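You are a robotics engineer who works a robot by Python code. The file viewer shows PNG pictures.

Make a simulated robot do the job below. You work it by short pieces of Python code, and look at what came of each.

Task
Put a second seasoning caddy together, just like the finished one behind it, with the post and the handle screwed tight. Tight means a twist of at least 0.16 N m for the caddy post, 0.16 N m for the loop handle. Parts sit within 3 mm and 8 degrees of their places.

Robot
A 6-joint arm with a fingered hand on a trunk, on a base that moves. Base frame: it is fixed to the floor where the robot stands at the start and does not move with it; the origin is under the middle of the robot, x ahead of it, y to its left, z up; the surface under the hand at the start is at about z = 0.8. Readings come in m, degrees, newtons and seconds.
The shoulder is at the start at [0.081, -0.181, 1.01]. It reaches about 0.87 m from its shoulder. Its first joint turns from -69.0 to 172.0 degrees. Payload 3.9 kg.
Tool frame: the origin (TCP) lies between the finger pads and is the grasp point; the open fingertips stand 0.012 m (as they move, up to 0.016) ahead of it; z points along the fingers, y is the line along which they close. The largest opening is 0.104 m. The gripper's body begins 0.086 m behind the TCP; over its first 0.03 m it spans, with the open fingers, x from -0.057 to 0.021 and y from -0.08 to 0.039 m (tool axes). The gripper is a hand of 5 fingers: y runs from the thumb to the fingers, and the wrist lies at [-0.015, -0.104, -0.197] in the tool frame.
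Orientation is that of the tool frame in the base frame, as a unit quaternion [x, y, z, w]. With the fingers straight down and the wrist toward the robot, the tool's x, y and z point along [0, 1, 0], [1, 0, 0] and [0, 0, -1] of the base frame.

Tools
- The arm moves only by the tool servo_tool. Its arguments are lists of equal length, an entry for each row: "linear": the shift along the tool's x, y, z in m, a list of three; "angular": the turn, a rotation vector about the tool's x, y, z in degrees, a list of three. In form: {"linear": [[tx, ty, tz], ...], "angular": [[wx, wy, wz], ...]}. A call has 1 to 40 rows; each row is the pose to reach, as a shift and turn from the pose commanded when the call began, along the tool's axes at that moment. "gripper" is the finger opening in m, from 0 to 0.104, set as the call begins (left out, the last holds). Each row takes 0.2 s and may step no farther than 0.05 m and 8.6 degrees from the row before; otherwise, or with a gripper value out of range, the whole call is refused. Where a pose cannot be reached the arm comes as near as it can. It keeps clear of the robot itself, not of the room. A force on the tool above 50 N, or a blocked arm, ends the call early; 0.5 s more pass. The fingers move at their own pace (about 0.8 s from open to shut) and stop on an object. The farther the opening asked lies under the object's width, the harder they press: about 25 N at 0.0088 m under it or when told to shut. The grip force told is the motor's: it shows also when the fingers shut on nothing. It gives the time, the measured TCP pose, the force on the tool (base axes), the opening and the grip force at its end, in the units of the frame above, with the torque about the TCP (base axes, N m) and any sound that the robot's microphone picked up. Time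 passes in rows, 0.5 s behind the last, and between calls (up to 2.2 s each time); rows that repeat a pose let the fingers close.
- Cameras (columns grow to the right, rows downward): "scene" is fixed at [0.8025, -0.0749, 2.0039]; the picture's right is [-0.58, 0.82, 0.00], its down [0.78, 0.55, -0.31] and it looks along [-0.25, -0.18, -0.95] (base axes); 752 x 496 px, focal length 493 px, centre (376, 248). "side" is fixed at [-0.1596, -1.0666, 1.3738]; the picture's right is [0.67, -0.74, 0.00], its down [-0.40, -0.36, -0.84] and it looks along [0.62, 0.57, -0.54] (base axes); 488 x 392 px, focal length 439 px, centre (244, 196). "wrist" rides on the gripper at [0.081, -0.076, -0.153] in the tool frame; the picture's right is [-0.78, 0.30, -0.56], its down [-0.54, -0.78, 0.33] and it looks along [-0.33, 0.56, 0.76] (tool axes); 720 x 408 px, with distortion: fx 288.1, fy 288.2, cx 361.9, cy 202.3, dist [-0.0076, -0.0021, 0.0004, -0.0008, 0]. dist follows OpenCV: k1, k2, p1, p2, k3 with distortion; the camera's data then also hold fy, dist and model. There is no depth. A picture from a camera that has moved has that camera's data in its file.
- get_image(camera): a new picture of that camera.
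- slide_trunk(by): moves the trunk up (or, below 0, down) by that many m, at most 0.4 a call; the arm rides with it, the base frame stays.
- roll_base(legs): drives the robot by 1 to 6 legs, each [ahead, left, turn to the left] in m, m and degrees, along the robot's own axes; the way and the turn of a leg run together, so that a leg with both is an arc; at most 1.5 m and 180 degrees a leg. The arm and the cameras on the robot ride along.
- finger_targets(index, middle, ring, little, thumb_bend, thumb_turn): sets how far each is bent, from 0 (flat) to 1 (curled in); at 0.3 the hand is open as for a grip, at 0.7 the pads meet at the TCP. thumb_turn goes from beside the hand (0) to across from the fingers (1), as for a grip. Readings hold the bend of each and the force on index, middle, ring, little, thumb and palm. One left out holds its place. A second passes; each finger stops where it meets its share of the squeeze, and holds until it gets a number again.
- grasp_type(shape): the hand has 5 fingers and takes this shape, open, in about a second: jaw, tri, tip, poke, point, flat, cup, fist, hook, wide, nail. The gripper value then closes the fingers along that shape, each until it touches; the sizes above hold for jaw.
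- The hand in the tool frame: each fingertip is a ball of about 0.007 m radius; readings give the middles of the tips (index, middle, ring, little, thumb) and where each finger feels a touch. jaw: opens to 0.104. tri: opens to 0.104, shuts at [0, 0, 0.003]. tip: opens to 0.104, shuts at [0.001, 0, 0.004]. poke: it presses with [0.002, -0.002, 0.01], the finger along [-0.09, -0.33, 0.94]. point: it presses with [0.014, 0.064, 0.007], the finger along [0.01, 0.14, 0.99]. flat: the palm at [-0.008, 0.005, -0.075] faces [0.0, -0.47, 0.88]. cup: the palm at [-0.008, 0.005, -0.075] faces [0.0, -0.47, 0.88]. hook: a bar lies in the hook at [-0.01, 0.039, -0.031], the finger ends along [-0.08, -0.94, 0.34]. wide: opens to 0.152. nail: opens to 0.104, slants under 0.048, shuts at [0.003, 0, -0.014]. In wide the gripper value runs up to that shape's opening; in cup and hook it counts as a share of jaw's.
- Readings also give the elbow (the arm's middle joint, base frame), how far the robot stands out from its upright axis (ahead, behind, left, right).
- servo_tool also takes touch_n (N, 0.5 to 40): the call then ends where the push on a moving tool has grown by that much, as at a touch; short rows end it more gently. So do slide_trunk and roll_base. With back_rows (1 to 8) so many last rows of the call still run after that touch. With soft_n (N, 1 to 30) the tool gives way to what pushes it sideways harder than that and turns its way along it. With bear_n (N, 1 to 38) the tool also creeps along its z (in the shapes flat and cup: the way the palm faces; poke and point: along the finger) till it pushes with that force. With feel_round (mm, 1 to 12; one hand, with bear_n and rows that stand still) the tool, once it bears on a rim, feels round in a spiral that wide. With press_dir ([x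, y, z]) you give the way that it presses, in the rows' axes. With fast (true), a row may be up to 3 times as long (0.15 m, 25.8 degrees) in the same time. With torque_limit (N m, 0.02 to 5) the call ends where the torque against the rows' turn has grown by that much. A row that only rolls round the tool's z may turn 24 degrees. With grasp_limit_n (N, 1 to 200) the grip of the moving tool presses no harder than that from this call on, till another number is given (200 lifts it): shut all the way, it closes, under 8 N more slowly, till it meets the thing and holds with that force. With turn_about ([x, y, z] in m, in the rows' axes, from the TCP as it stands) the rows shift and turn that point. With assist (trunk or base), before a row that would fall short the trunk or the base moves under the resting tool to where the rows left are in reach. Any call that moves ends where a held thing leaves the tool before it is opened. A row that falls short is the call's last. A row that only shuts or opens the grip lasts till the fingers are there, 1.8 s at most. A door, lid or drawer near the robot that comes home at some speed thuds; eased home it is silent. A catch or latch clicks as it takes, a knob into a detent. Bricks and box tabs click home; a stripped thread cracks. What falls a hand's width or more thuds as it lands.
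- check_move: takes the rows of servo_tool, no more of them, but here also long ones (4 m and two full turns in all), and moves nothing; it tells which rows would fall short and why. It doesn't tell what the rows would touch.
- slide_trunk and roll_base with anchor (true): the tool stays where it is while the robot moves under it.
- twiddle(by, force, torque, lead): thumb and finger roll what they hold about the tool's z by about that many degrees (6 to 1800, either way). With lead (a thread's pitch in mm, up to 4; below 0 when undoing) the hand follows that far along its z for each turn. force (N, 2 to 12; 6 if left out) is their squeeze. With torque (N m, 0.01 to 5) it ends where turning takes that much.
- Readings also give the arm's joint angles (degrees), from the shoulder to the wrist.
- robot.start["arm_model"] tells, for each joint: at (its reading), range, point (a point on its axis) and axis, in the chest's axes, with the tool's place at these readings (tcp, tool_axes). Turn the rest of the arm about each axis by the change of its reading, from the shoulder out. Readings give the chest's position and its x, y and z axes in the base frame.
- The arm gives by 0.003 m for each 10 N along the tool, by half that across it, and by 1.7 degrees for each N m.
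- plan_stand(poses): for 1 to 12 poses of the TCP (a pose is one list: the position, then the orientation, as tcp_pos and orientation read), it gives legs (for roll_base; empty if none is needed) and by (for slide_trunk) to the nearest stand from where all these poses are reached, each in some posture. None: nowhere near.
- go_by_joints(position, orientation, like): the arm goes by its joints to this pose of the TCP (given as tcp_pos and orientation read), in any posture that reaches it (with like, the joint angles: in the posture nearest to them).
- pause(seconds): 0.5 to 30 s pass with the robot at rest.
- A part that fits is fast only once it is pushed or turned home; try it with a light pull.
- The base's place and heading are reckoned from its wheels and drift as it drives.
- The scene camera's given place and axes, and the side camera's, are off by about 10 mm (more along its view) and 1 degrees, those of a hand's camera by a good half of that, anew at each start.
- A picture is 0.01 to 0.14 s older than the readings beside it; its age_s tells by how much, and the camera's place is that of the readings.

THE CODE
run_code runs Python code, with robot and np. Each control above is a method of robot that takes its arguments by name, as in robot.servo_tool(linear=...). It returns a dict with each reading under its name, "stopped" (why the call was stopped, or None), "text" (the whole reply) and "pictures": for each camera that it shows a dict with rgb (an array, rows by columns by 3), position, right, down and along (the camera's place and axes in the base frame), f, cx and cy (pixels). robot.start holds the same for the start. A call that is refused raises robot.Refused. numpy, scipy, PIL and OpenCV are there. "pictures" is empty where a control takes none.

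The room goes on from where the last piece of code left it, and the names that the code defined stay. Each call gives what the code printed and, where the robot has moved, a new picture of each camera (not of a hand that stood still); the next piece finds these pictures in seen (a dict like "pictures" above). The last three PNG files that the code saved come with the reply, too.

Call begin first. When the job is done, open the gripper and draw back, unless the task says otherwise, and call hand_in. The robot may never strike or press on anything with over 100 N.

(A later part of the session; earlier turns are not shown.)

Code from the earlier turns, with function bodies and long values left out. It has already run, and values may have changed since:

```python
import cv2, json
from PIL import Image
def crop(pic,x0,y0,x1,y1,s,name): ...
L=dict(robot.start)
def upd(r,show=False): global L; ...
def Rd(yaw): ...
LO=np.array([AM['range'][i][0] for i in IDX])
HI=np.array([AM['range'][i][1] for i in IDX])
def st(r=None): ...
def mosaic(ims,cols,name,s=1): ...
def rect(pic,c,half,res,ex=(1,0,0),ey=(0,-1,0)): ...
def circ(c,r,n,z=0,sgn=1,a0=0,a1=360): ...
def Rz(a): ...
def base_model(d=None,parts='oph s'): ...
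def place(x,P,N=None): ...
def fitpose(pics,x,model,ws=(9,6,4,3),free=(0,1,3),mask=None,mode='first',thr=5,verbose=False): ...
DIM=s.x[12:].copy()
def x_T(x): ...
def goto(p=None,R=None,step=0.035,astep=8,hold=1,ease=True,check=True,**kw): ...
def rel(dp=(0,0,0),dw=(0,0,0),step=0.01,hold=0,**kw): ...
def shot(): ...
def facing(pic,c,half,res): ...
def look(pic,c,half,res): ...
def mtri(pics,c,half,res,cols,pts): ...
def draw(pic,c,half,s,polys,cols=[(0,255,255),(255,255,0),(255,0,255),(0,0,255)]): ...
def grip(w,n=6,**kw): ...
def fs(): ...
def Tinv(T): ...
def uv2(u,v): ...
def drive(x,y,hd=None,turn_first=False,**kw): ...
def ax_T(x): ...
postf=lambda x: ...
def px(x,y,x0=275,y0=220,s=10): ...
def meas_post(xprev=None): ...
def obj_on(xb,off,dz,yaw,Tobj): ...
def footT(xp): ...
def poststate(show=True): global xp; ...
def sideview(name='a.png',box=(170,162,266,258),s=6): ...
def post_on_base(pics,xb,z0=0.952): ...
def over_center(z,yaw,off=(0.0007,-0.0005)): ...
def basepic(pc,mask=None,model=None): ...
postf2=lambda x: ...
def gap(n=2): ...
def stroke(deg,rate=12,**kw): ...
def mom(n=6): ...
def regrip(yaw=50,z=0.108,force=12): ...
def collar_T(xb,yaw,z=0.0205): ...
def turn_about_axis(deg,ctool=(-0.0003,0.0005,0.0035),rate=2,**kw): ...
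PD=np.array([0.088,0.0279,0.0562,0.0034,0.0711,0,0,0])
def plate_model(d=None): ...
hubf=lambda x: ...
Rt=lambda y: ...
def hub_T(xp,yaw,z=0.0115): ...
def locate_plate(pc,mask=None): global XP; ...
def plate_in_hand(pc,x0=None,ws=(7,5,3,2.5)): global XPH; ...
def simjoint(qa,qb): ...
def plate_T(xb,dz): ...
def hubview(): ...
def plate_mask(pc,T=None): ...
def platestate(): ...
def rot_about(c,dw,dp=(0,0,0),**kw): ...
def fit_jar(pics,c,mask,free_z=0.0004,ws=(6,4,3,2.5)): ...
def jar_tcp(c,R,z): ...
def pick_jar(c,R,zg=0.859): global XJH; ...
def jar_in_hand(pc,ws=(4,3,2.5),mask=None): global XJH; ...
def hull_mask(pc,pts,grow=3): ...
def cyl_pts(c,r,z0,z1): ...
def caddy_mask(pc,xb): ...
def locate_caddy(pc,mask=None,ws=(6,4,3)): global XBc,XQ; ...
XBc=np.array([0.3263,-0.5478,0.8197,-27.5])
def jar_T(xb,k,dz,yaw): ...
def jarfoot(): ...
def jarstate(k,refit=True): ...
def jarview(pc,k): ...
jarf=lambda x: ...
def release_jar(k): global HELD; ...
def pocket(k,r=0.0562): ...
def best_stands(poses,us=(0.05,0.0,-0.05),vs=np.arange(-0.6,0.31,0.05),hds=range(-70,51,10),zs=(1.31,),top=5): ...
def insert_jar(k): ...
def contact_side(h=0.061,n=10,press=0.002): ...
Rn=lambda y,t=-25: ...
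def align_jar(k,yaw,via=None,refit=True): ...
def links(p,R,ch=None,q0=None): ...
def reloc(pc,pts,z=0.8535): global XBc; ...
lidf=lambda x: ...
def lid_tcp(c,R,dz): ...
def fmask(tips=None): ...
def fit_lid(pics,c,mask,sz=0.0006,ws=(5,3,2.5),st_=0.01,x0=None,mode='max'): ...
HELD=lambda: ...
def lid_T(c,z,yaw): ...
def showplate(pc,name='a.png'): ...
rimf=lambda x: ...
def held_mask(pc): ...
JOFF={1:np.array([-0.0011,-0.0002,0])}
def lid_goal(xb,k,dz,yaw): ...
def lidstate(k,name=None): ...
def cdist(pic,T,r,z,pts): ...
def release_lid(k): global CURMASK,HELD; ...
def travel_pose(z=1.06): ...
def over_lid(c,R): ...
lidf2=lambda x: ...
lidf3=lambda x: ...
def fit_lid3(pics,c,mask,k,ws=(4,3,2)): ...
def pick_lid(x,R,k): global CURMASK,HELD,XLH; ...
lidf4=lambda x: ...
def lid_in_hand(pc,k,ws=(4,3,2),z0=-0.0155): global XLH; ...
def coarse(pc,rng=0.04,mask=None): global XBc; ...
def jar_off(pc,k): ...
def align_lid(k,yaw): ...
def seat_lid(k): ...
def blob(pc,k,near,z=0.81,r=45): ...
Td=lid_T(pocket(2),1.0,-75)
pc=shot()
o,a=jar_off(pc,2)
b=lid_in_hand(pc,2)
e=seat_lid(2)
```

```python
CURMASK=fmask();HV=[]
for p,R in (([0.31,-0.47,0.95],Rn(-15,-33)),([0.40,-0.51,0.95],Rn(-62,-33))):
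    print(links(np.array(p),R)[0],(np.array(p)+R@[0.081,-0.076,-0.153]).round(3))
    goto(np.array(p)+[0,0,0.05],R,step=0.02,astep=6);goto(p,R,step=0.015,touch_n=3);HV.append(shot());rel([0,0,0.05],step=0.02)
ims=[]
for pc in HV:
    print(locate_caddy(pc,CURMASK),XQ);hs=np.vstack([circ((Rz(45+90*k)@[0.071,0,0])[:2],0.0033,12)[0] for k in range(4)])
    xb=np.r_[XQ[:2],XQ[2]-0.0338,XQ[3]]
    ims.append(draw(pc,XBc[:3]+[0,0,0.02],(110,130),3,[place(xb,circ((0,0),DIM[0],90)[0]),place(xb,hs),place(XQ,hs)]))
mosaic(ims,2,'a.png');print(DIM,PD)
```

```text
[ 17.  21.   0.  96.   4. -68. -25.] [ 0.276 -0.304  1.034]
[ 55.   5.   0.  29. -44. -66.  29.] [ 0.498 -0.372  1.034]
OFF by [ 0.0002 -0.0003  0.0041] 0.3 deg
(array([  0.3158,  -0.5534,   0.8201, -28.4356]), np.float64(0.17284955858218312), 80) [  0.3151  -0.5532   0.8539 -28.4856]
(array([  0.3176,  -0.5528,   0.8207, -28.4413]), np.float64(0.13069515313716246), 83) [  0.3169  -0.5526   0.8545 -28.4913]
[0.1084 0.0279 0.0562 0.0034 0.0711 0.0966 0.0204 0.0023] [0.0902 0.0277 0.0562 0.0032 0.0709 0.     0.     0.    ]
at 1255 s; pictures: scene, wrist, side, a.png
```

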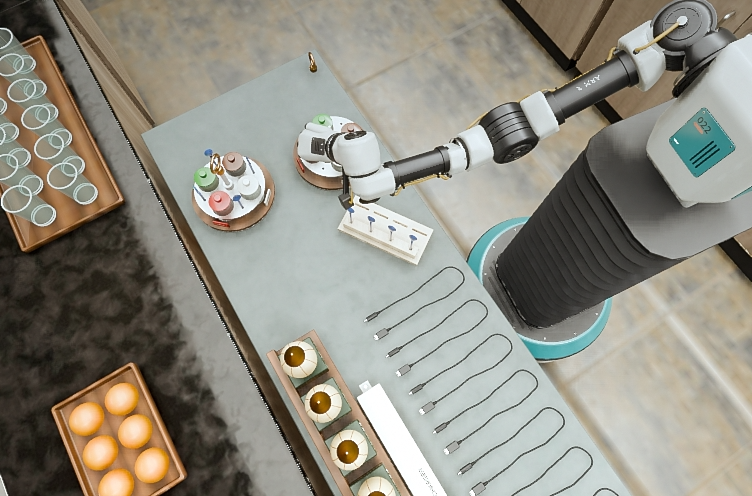

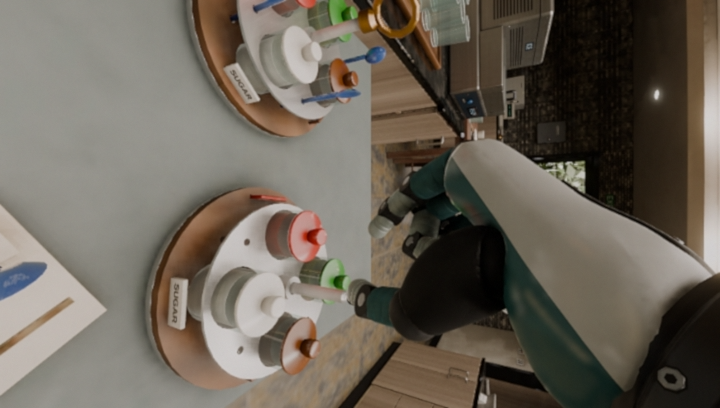

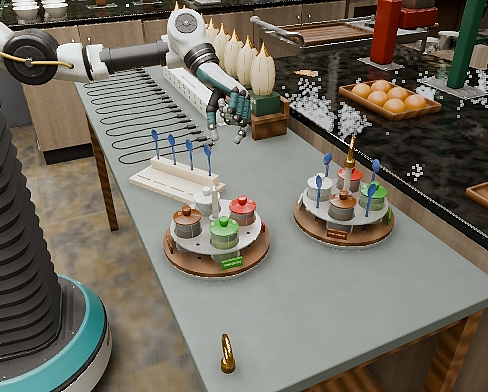

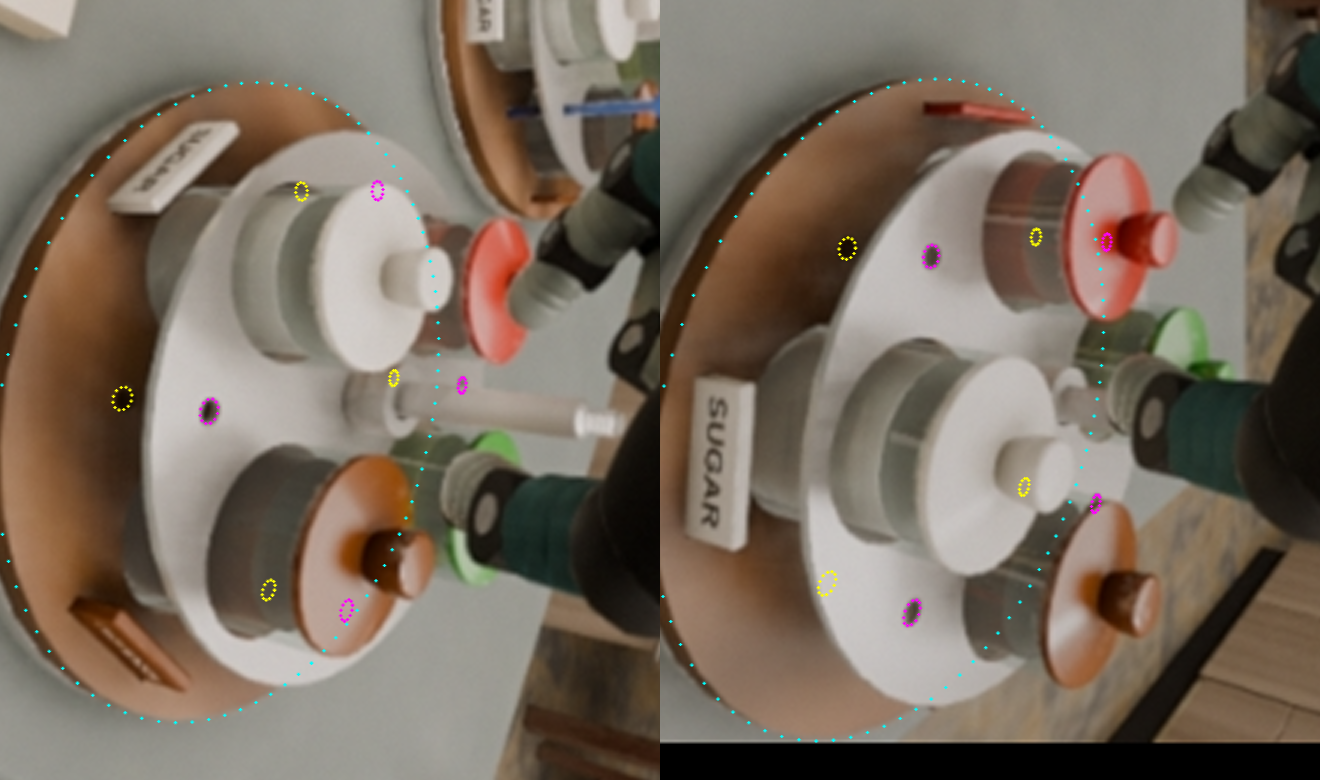

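```python
def darkc(pc,c,half=0.006,res=0.0002):
    im=rect(pc,c,half,res,(1,0,0),(0,1,0)).astype(float).sum(2);g=np.arange(-half,half,res)[:im.shape[0]];X,Y=np.meshgrid(g,g);R_=np.hypot(X,Y)
    ring=(R_>0.0048)&(R_<0.006);A=np.c_[X[ring],Y[ring],np.ones(ring.sum())];co=np.linalg.lstsq(A,im[ring],rcond=None)[0];bg=co[0]*X+co[1]*Y+co[2]
    d=1-im/bg;w=np.clip((d-0.3*d.max())/(0.25*d.max()),0,1)*(R_<0.0052)
    return np.array([(X*w).sum(),(Y*w).sum()])/w.sum(),np.sqrt(w.sum()*res*res/np.pi),(np.clip(im/bg.mean()*180,0,255)).astype(np.uint8)
ims=[]
for pc,k in zip(HV,(1,0)):
    locate_caddy(pc,CURMASK);h=place(XQ,(Rz(45+90*k)@[0.071,0,0])[None])[0];a=np.radians(XQ[3]+45+90*k);B=np.array([[np.cos(a),np.sin(a)],[-np.sin(a),np.cos(a)]])
    for dz in (0,-0.0338):
        o,r,im=darkc(pc,h+[0,0,dz]);print(k,dz,'radial,tangential mm',(B@o*1000).round(2),'r',round(r*1000,2));ims.append(cv2.resize(im,None,fx=4,fy=4))
    x,m,n=fitpose([pc],np.r_[XQ[:2],XQ[2]-0.0338,XQ[3]],base_model(parts='o'),ws=(3,2.5),mask=CURMASK|hull_mask(pc,place(XQ,cyl_pts((0,0),.092,-0.004,0.001)),3)|caddy_mask(pc,XBc),free=(0,1));print('base rim centre - plate',((x[:2]-XQ[:2])*1000).round(2),m,n)
mosaic(ims,4,'a.png')
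```

```text
1 0 radial,tangential mm [-0.15  0.07] r 3.09
1 -0.0338 radial,tangential mm [-0.87  0.57] r 3.14
base rim centre - plate [ 0.77 -0.94] 0.12152428443675053 64
0 0 radial,tangential mm [-0.35 -0.12] r 3.35
0 -0.0338 radial,tangential mm [-0.08 -0.09] r 3.49
base rim centre - plate [ 0.   -0.69] 0.1328095732484699 55
at 1255 s; pictures: a.png
```

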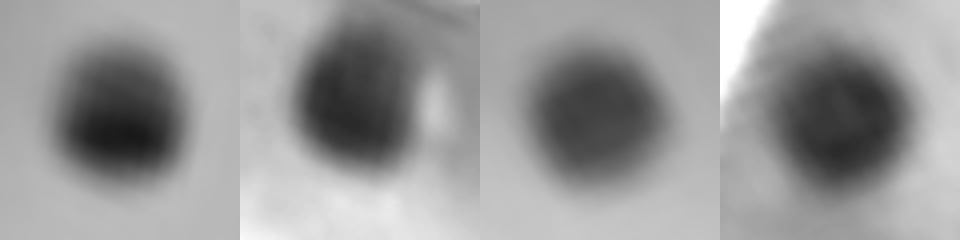

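```python
goto([0.40,-0.42,1.03],Rd(-40),step=0.025,astep=6);st()
sp=np.array([0.462,-0.383,0.90])
for yw in (-73,-30,10):
    print(yw,links(np.r_[sp[:2],0.96],Rd(yw))[0],links(np.r_[sp[:2],0.905],Rd(yw))[0])
SV=[]
for yw in (-73,-30,10):
    goto(np.r_[sp[:2],0.965],Rd(yw),step=0.02,astep=7);SV.append(shot())
mosaic([facing(p,[sp[0],sp[1],0.88],(0.035,0.06),0.0002) for p in SV],3,'a.png')
```

```text
p [ 0.399  -0.4197  1.0299] yaw -39.8 z [-0.002 -0.001 -1.   ] F [-0.3, -1.2, 0.2] M [-0.01, 0.0, -0.02] w 0.031 g 0.0 q [37.4, 13.6, 0.0, 90.0, 8.1, -90.2, 6.9]
-73 [ 41.  -3.   0.  67. -28. -80.  42.] [ 38.  -3.   0.  61. -28. -72.  46.]
-30 [ 38.   6.   0.  77.   6. -77.  -2.] [ 35.   5.   0.  71.   6. -69.  -3.]
10 [ 46.  13.   0.  65.  36. -85. -43.] [ 45.  12.   0.  58.  36. -77. -48.]
at 1263 s; pictures: scene, wrist, side, a.png
```

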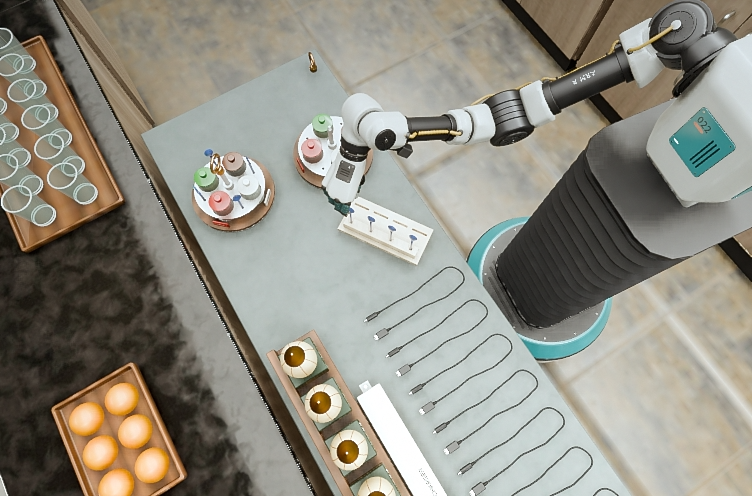

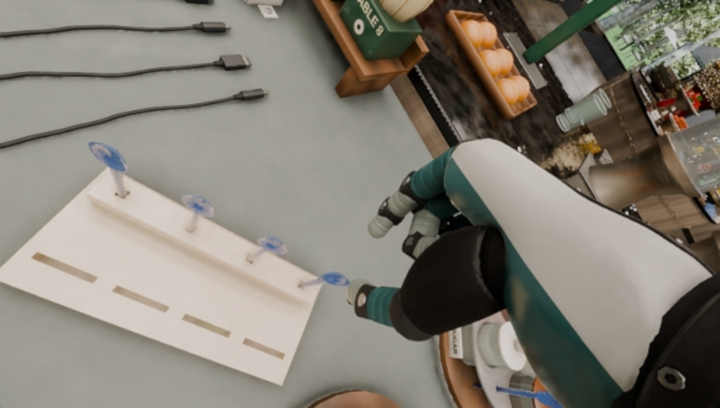

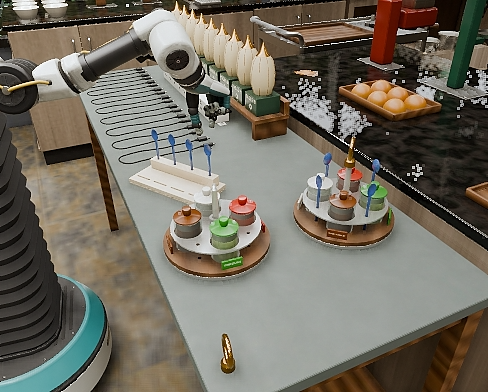

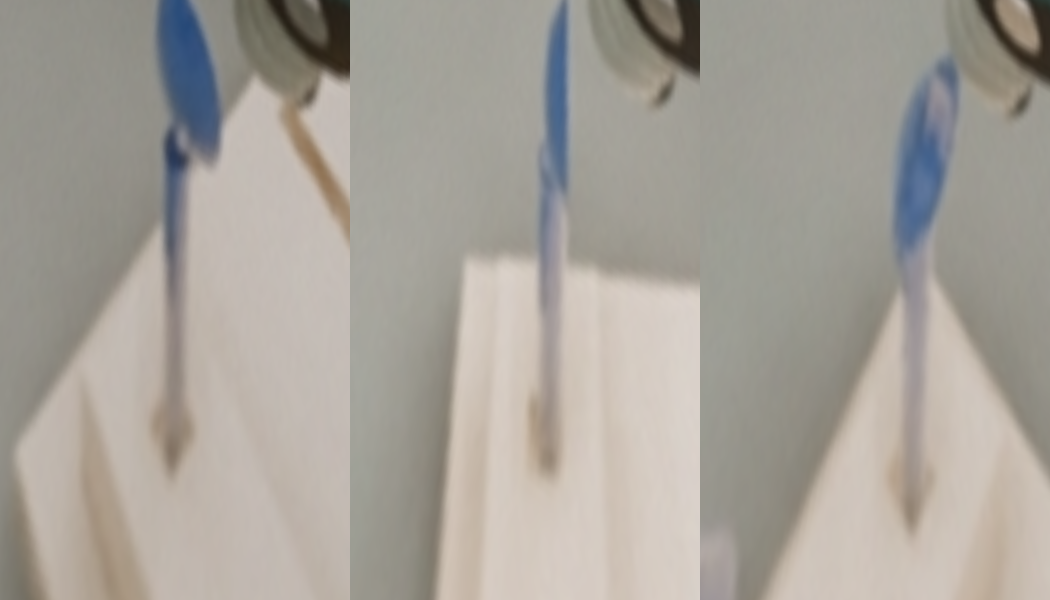

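```python
goto([0.48,-0.33,1.0],Rd(0),step=0.025)
for p,R in (([0.50,-0.27,0.945],Rn(-3,-35)),):
    print(links(np.array(p),R),(np.array(p)+R@[0.081,-0.076,-0.153]).round(3))
    goto(np.array(p)+[0,0,0.05],R,step=0.02,astep=6);goto(p,R,step=0.01,touch_n=2);SV.append(shot())
    rel([-0.012,0,0],hold=1);SV.append(shot());rel([0.024,0,0],hold=1);SV.append(shot())
s4=np.array([0.432,-0.222,0.895])
mosaic([look(p,s4,(0.035,0.05),0.00016) for p in SV[-3:]],3,'a.png')
```

```text
(array([ 25., -20.,   0.,  84., -28., -61., -37.]), array([[ 0.015,  0.068,  1.304],
       [-0.02 ,  0.008,  1.304],
       [ 0.17 ,  0.022,  1.032],
       [ 0.263, -0.018,  1.037],
       [ 0.401, -0.164,  1.115],
       [ 0.433, -0.191,  1.079]])) [ 0.432 -0.112  1.024]
Traceback (most recent call last):
  File "code161", line 4, in <module>
    goto(np.array(p)+[0,0,0.05],R,step=0.02,astep=6);goto(p,R,step=0.01,touch_n=2);SV.append(shot())
    ~~~~^^^^^^^^^^^^^^^^^^^^^^^^^^^^^^^^^^^^^^^^^^^^
  File "code18", line 9, in goto
    if 'would fall short' in t:raise Bad(t.split('\n')[0])
                               ^^^^^^^^^^^^^^^^^^^^^^^^^^^
Bad: would fall short: row 6, 7, 8, 9 (row 6: the arm would meet the robot's body; short by 0.006 m and 3.0 degrees; no clear posture reaches the last pose from here; it does with the base 0.0 m ahead and 0.1 to the left; it does with the tool turned by [1.0, 12.0, -9.0] degrees about the base axes; with assist the robot looks for a place from which the rows are in reach)
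at 1265 s; pictures: scene, wrist, side
```

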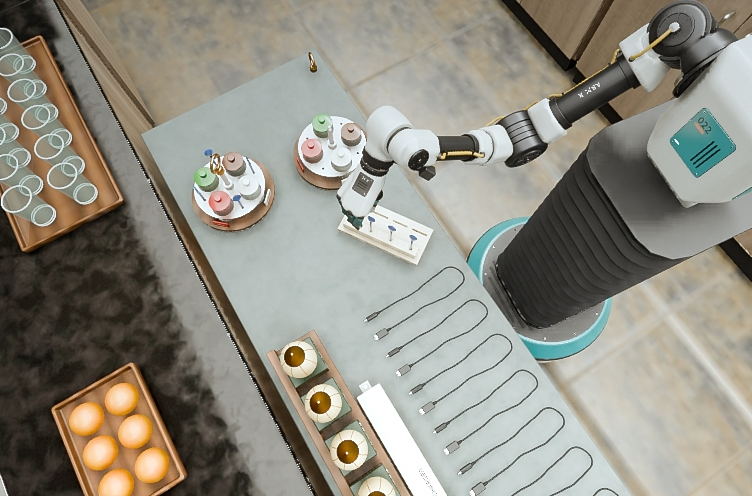

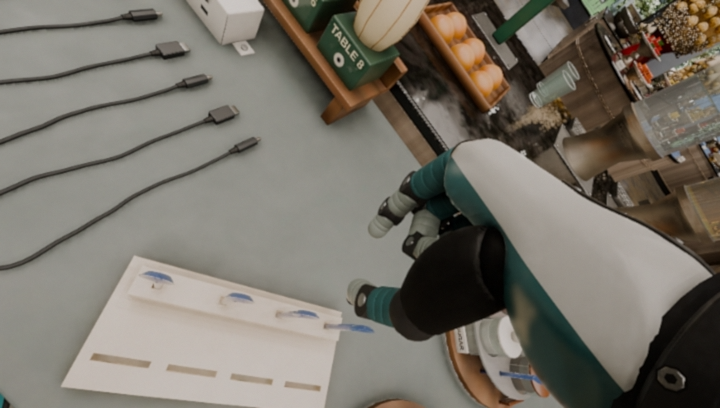

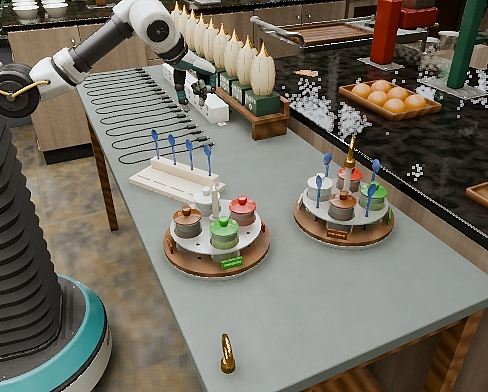

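```python
goto([0.485,-0.335,0.95],Rd(0),step=0.015,touch_n=2);pc=shot();SV.append(pc)
crop(pc,60,230,420,370,4,'a.png');print(pc['position'])
```

```text
[ 0.4098 -0.2515  1.0989]
at 1267 s; pictures: scene, wrist, side, a.png
```

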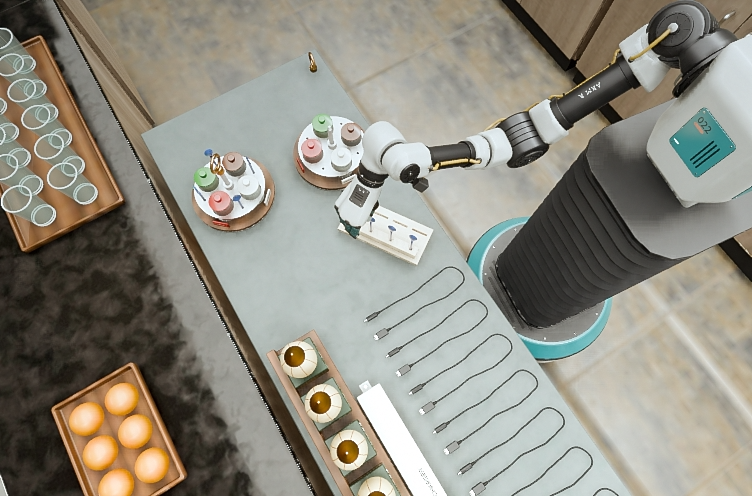

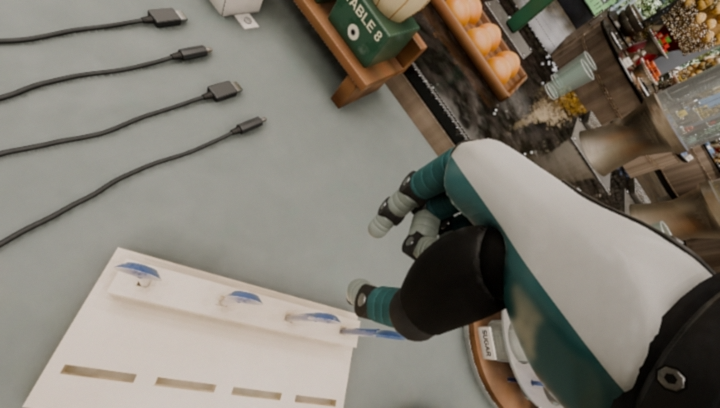

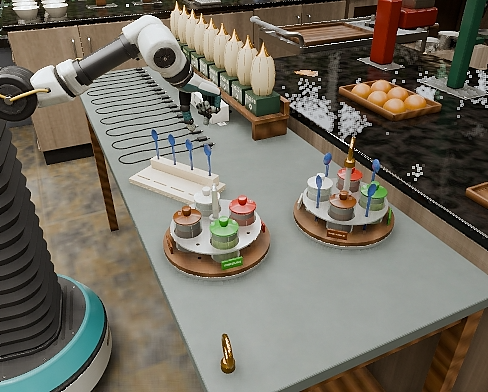

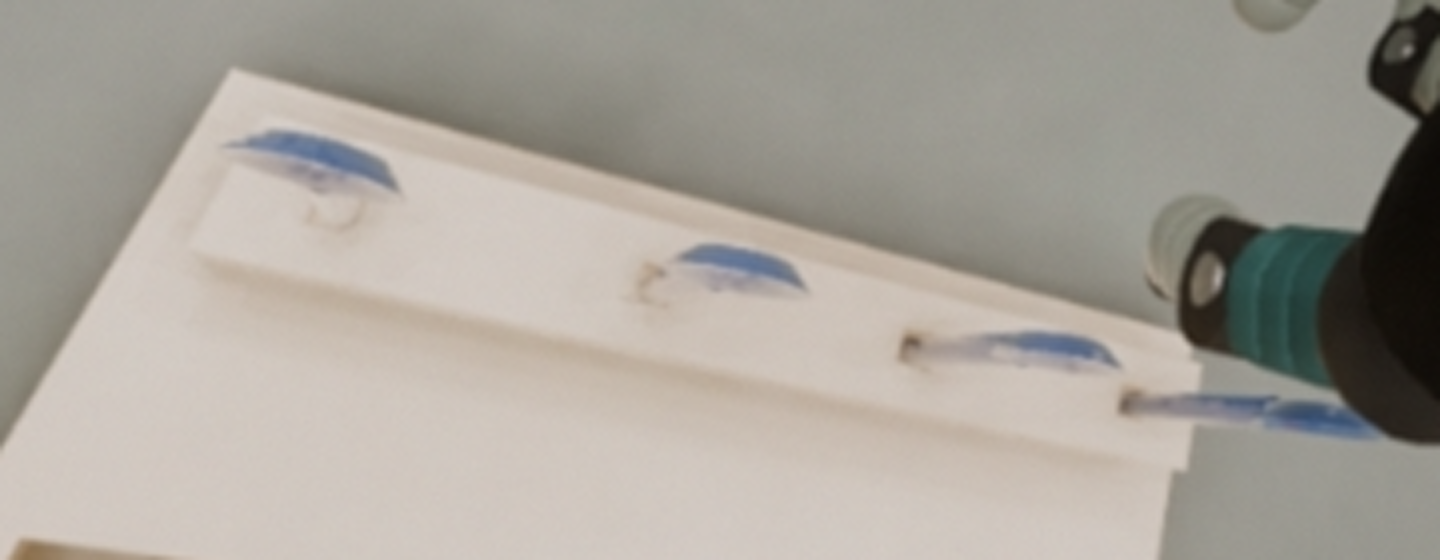

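```python
print(LO,HI)
cm=np.array([0.560,-0.700])
def camabove(c,yw,z):return np.r_[c,z]-np.r_[(Rd(yw)@[0.081,-0.076,0])[:2],0]
for yw in (-10,10,30):
    p=camabove(cm,yw,1.02);print(yw,p,best_stands([(p,Rd(yw))],top=3))
```

```text
[ -66.  -23.    2. -164. -115. -172.] [170. 147. 144. 164. 115. 172.]
-10 [ 0.6208 -0.793   1.02  ] [(np.float64(18.2), 0.05, np.float64(-0.45), 20, 1.31, [49.0, 35.0, 0.0, 52.0, 18.0, -69.0, 9.0]), (np.float64(15.9), 0.05, np.float64(-0.55), 30, 1.31, [44.0, 39.0, 0.0, 57.0, 16.0, -71.0, 19.0]), (np.float64(15.4), 0.05, np.float64(-0.6), 30, 1.31, [52.0, 33.0, 0.0, 48.0, 9.0, -68.0, 19.0])]
10 [ 0.6489 -0.7666  1.02  ] [(np.float64(11.9), 0.05, np.float64(-0.5), 30, 1.31, [51.0, 43.0, 0.0, 45.0, 33.0, -67.0, -10.0]), (np.float64(7.6), 0.05, np.float64(-0.55), 30, 1.31, [59.0, 37.0, 0.0, 36.0, 25.0, -63.0, -10.0]), (np.float64(3.2), 0.05, np.float64(-0.4), 20, 1.31, [64.0, 38.0, 0.0, 30.0, 32.0, -64.0, -25.0])]
30 [ 0.6663 -0.7321  1.02  ] []
at 1267 s; pictures: none, as the robot has not moved
```

```python
travel_pose(1.08);drive(*uv2(0.04,-0.45),20);st()
MV=[]
for c in ([0.53,-0.66],[0.56,-0.69]):
    p=camabove(np.array(c),-15,1.035);goto(p+[0,0,0.02],Rd(-15),step=0.025);goto(p,Rd(-15),touch_n=2);MV.append(shot());print(MV[-1]['position'],L['elbow'])
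mosaic([rect(p,[0.565,-0.685,0.917],0.11,0.0003) for p in MV],2,'a.png')
```

```text
odo [-0.1277, -0.4149, 20.7] uv [ 0.0416 -0.4321]
p [ 0.4431 -0.5237  1.0794] yaw 20.6 z [ 0.003 -0.007 -1.   ] F [0.7, -0.4, 0.4] M [-0.04, -0.01, -0.01] w 0.031 g 0.0 q [28.4, 19.7, 0.0, 118.1, 19.9, -107.3, 9.1]
[ 0.5307 -0.6579  1.1842] [0.1846, -0.7157, 1.1171]
[ 0.5605 -0.6875  1.1845] [0.2136, -0.7006, 1.1495]
at 1285 s; pictures: scene, wrist, side, a.png
```

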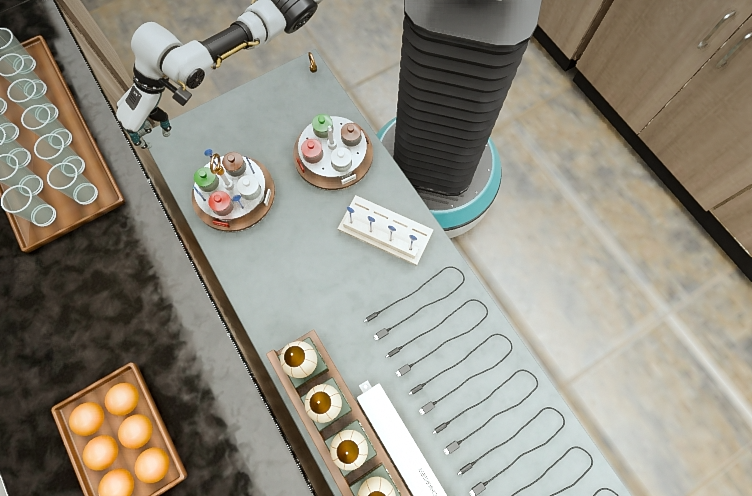

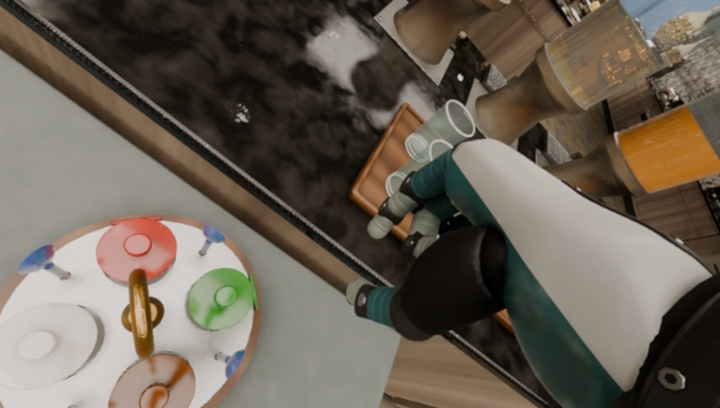

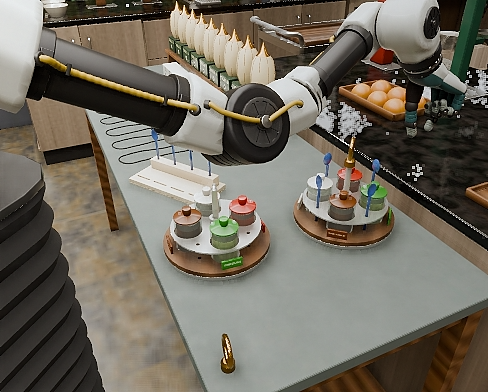

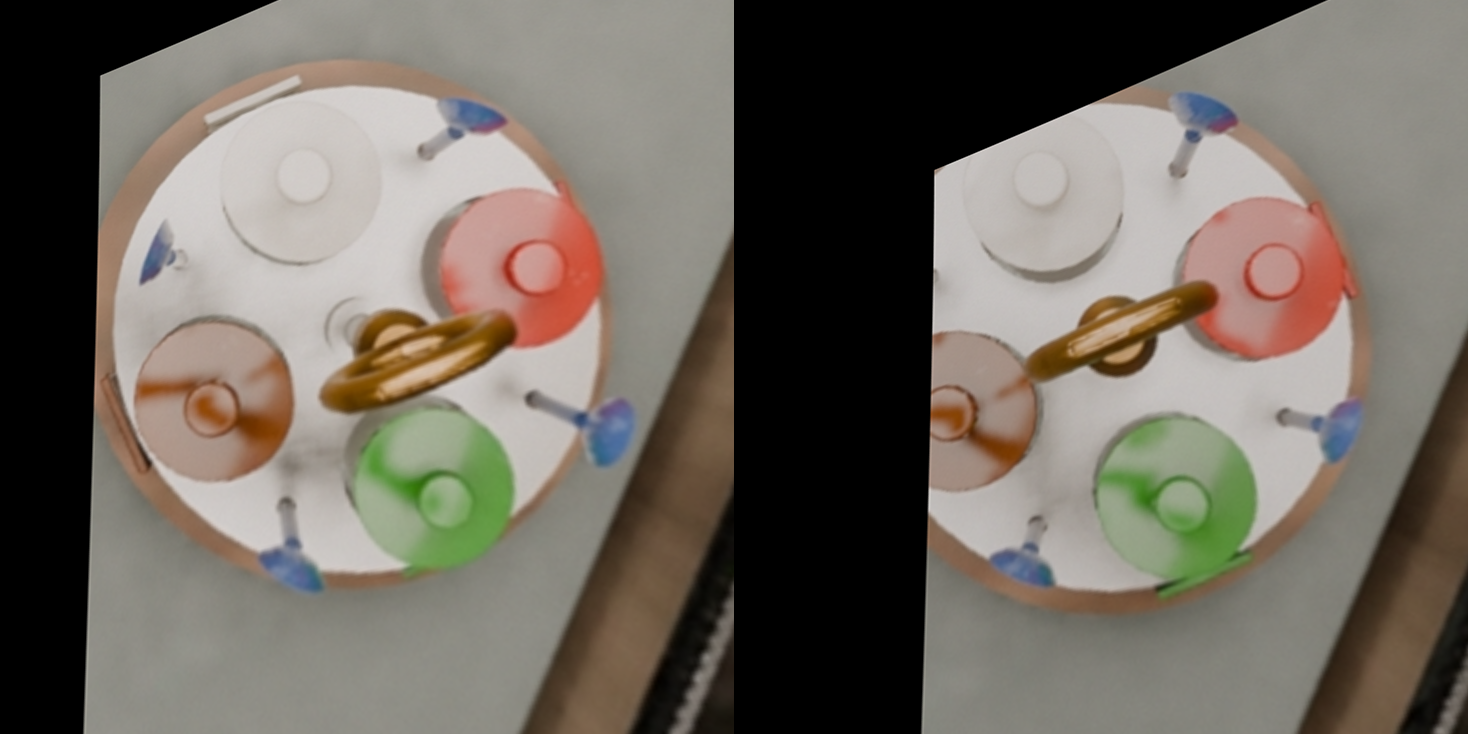

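```python
p=camabove(np.array([0.585,-0.625]),-5,1.035);goto(p,Rd(-5),step=0.02,touch_n=2);MV.append(shot())
cm=np.array([0.566,-0.678]);ims=[]
for p in MV:
    for a in (67,157,247,337):
        c=np.r_[cm+0.071*np.array([np.cos(np.radians(a)),np.sin(np.radians(a))]),0.917];r_=np.array([np.cos(np.radians(a)),np.sin(np.radians(a)),0]);t_=np.array([r_[1],-r_[0],0])
        ims.append(rect(p,c,0.03,0.0002,t_,-r_))
mosaic(ims,4,'a.png')
```

```text
at 1289 s; pictures: scene, wrist, side, a.png
```

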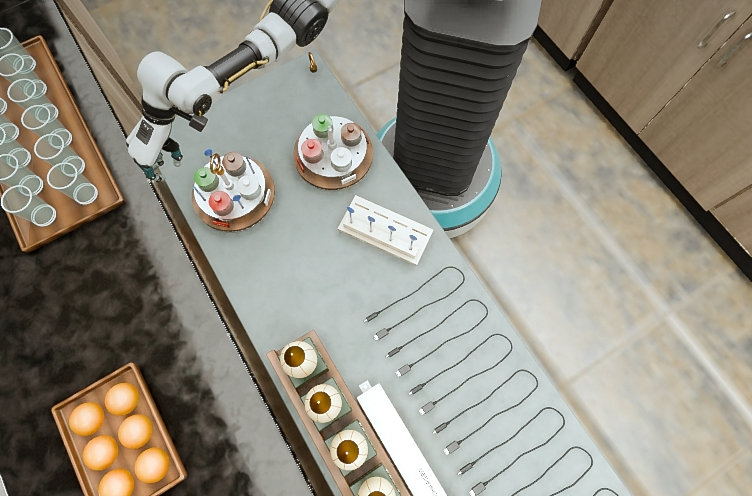

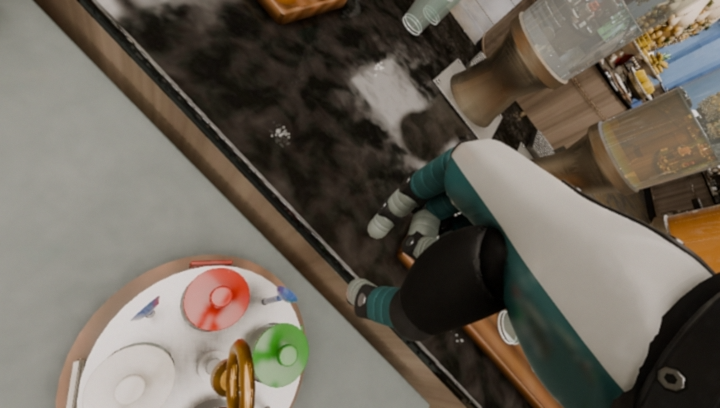

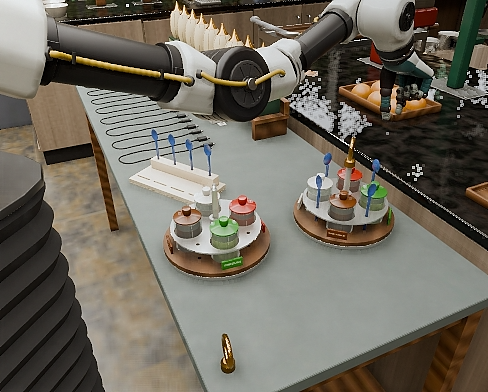

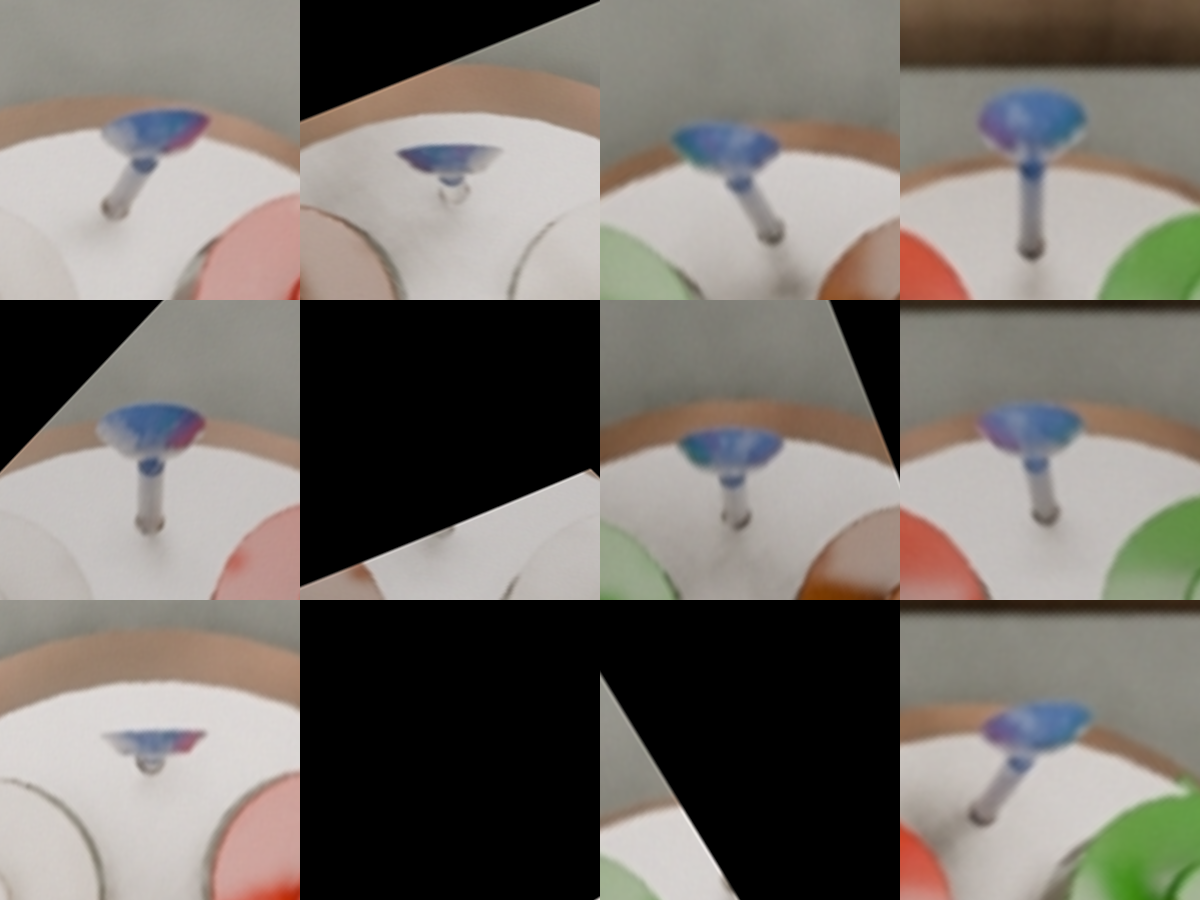

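```python
def hole(k,xb=None):
    xb=XBc if xb is None else xb;return place(xb,(Rz(45+90*k)@[0.071,0,0])[None])[0]
RK=np.array([[0.460,-0.385],[0.4505,-0.331],[0.441,-0.277],[0.4315,-0.222]])
def bs(lst,**kw):
    ps=[]
    for p,yw,z0,z1 in lst:ps+=[(np.r_[p[:2],z0],Rd(yw)),(np.r_[p[:2],z1],Rd(yw))]
    return [(float(a),b,float(c),d,f) for a,b,c,d,e,f in best_stands(ps,us=(0.05,0,-0.05,-0.1,-0.15),vs=np.arange(-0.8,0.61,0.1),top=2,**kw)]
print('pick10',bs([(RK[1],10,0.905,1.07)]))
print('k2 17',bs([(hole(2),17,0.92,1.07)]))
print('k1 -73',bs([(hole(1),-73,0.92,1.07)]))
print('k0 17',bs([(hole(0),17,0.92,1.07)]))
print('k3 -73',bs([(hole(3),-73,0.92,1.07)]))
print('k3 107',bs([(hole(3),107,0.92,1.07)],hds=range(0,91,10)))
print('rot',bs([(RK[2],10,0.905,0.96),(RK[2],-40,0.905,0.96),(RK[2],-90,0.905,0.96)]))
print('rot+',bs([(RK[2],10,0.905,0.96),(RK[2],50,0.905,0.96),(RK[2],90,0.905,0.96)],hds=range(0,91,10)))
print('p90',bs([(RK[2],90,0.905,1.03)],hds=range(0,91,10)))
print('p-90',bs([(RK[2],-90,0.905,1.03)]))
```

```text
pick10 [(24.2, -0.15, -0.0, 0, [43.0, 27.0, 0.0, 84.0, 33.0, -91.0, -10.0]), (23.9, -0.15, -0.3, 30, [36.0, 31.0, 0.0, 91.0, 19.0, -91.0, 17.0])]
k2 17 [(20.3, -0.15, -0.8, 50, [33.0, 32.0, 0.0, 95.0, 13.0, -95.0, 29.0]), (20.0, -0.15, -0.2, -10, [34.0, 34.0, 0.0, 98.0, 50.0, -95.0, -16.0])]
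k1 -73 [(25.7, 0.05, 0.3, -40, [44.0, 27.0, 0.0, 77.0, 8.0, -88.0, 22.0]), (22.1, -0.05, 0.2, -30, [43.0, 23.0, 0.0, 79.0, -1.0, -92.0, 31.0])]
k0 17 [(25.2, -0.15, -0.2, 0, [47.0, 28.0, 0.0, 76.0, 38.0, -90.0, -21.0]), (23.3, -0.15, -0.3, 10, [41.0, 32.0, 0.0, 85.0, 36.0, -89.0, -8.0])]
k3 -73 [(22.8, 0.05, 0.1, -30, [42.0, 25.0, 0.0, 81.0, 1.0, -92.0, 32.0]), (20.6, -0.15, -0.1, 0, [44.0, 34.0, 0.0, 70.0, -5.0, -94.0, 52.0])]
k3 107 [(11.7, 0.05, -0.8, 50, [34.0, 43.0, 0.0, 94.0, 75.0, -101.0, -41.0]), (11.6, 0.05, -0.7, 40, [30.0, 43.0, 0.0, 104.0, 81.0, -103.0, -41.0])]
rot [(16.3, 0.05, 0.4, -30, [27.0, 16.0, 0.0, 86.0, -16.0, -91.0, 52.0]), (13.4, 0, 0.4, -30, [36.0, 12.0, 0.0, 71.0, -19.0, -85.0, 53.0])]
rot+ [(18.5, -0.1, -0.4, 40, [43.0, 31.0, 0.0, 63.0, 56.0, -90.0, -59.0]), (18.1, 0, -0.6, 60, [42.0, 33.0, 0.0, 62.0, 51.0, -80.0, -44.0])]
p90 [(23.1, 0.05, -0.6, 60, [40.0, 32.0, 0.0, 80.0, 49.0, -89.0, -30.0]), (21.4, 0, -0.5, 50, [37.0, 32.0, 0.0, 86.0, 55.0, -94.0, -35.0])]
p-90 [(24.0, 0.05, 0.5, -30, [37.0, 29.0, 0.0, 77.0, -4.0, -91.0, 47.0]), (21.1, -0.05, 0.4, -20, [41.0, 24.0, 0.0, 73.0, -12.0, -94.0, 54.0])]
at 1289 s; pictures: none, as the robot has not moved
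```

```python
goto([0.55,-0.6,1.09],Rd(5),step=0.025)
travel_pose(1.08);drive(*uv2(0.04,0.4),-30);st()
SV=[]
for yw,z in ((10,0.96),(-35,0.96),(-85,0.96)):
    goto(np.r_[RK[3],z+0.02],Rd(yw),step=0.025,astep=7);goto(np.r_[RK[3],z],Rd(yw),touch_n=2);SV.append(shot());print(L['joint angles'])
mosaic([look(p,np.r_[RK[3],0.88],(0.035,0.045),0.00016) for p in SV],3,'a.png')
```

```text
odo [0.1831, 0.3449, -29.9] uv [0.0365 0.3888]
p [ 0.464  -0.1665  1.0808] yaw -29.8 z [-0.003  0.005 -1.   ] F [0.3, 0.4, 0.1] M [0.01, -0.03, 0.01] w 0.031 g 0.0 q [29.6, 18.9, 0.0, 116.9, 19.7, -107.8, 8.8]
[20.5, 38.9, 0.0, 96.2, 61.2, -83.9, -32.4]
[14.0, 28.3, 0.0, 107.4, 22.8, -82.6, 12.6]
[22.0, 9.5, 0.0, 97.3, -20.0, -95.3, 47.2]
at 1312 s; pictures: scene, wrist, side, a.png
```

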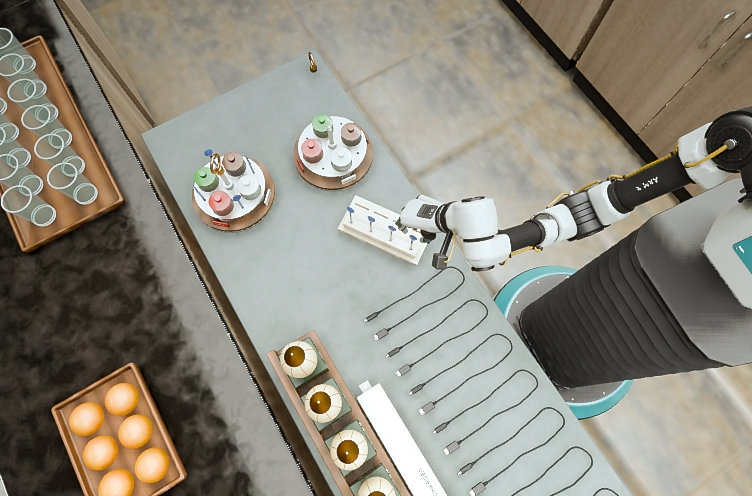

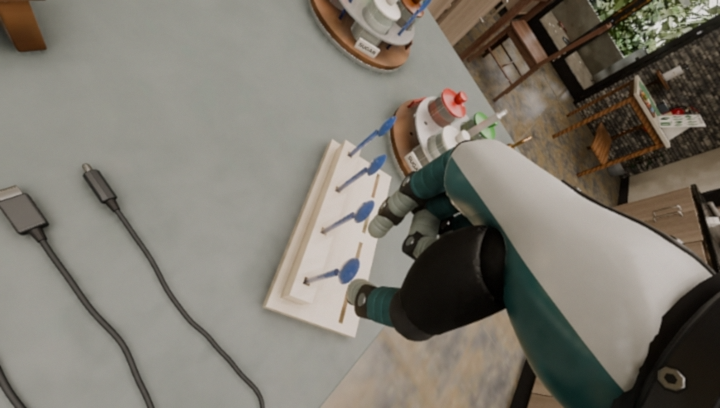

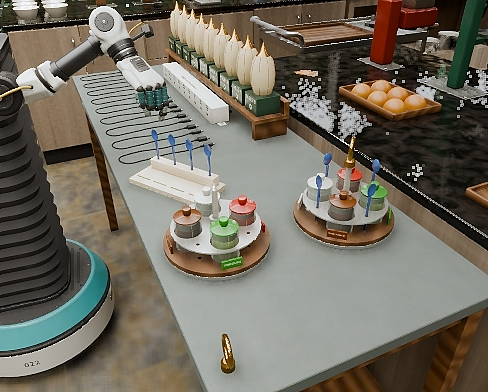

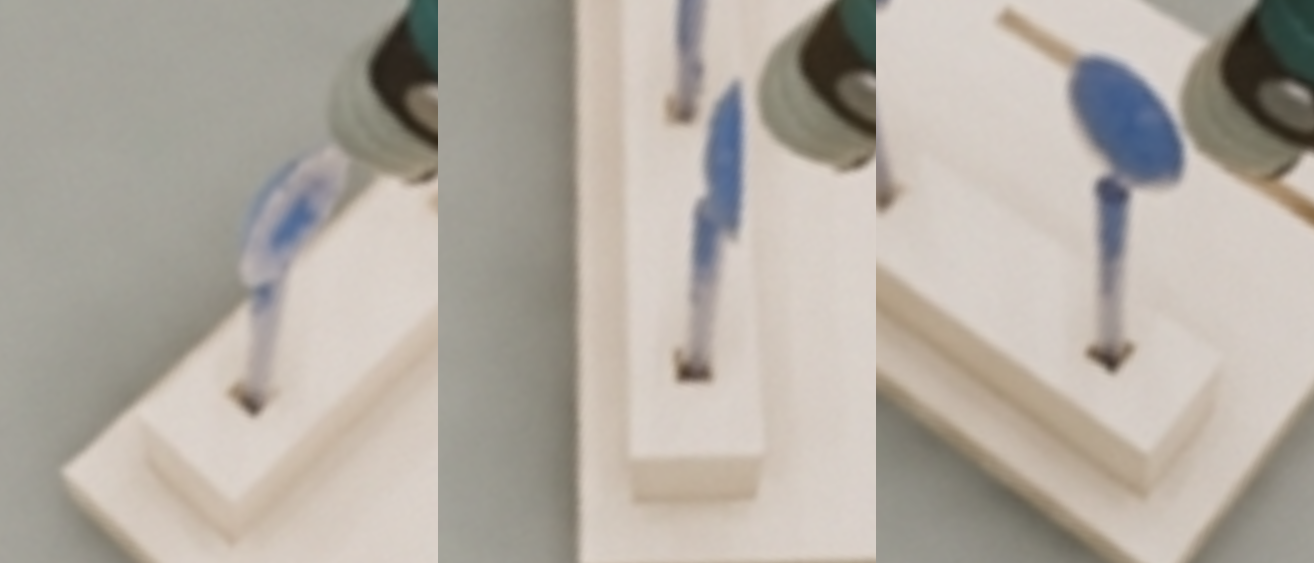

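```python
c=np.r_[RK[3],0.88];H_=(0.035,0.045)
h4,e=mtri(SV,c,H_,0.00016,3,[(250,398),(693,367),(1110,355)]);print('hole',h4,e)
nk,e=mtri(SV,c,H_,0.00016,3,[(268,292),(706,205),(1112,188)]);print('neck',nk,e)
bc,e=mtri(SV,c,H_,0.00016,3,[(296,213),(738,160),(1129,122)]);print('bowl',bc,e)
# spoon frame: origin on the stem axis at the bowl's centre height, x = back direction
SD=[0.0045,0.0105,0.0155,0.0022]  # rim offset, half width, half height, stem radius
def sp_parts(x,cam=None,zs=(-0.060,-0.022),n=36):
    T=x_T(x[:6]);d,a,b,r=x[6:10] if len(x)>6 else SD;t=np.linspace(0,2*np.pi,n,endpoint=False)
    rim=np.c_[0*t-d,a*np.cos(t),b*np.sin(t)];bot=np.c_[0*t,0.6*a*np.cos(t),0.6*b*np.sin(t)]
    W=lambda P_:P_@T[:3,:3].T+T[:3,3]
    out=[W(rim),W(bot)]
    if cam is not None:
        v=(Tinv(T)@np.r_[cam,1])[:3];u=np.array([-v[1],v[0],0]);u/=np.linalg.norm(u);z=np.linspace(*zs,10)
        out+=[W(u*r+np.outer(z,[0,0,1])),W(-u*r+np.outer(z,[0,0,1]))]
    return out
ax=(nk-h4)/np.linalg.norm(nk-h4);o=h4+ax*(bc[2]-h4[2])/ax[2];print(o,bc-o,np.degrees(ax[:2]))
xs=np.r_[o,10,-np.degrees(ax[1]),np.degrees(ax[0])]
def spdraw(pc,x,half=(45,45),s=8,zs=(-0.06,-0.022),cz=-0.02):
    P_=sp_parts(x,pc['position'],zs);return draw(pc,(x_T(x[:6])@[0,0,cz,1])[:3],half,s,[P_[0],P_[1],np.vstack(P_[2:])])
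mosaic([spdraw(p,xs,(40,35),7) for p in SV],3,'a.png')
```

```text
hole [ 0.4255 -0.2247  0.8384] [0.  0.9 0.9]
neck [ 0.4229 -0.2266  0.893 ] [3.8 3.3 0.6]
bowl [ 0.4207 -0.2269  0.9119] [0.8 0.3 1. ]
[ 0.422  -0.2272  0.9119] [-0.0013  0.0003  0.    ] [-2.7008 -1.9693]
at 1312 s; pictures: a.png
```

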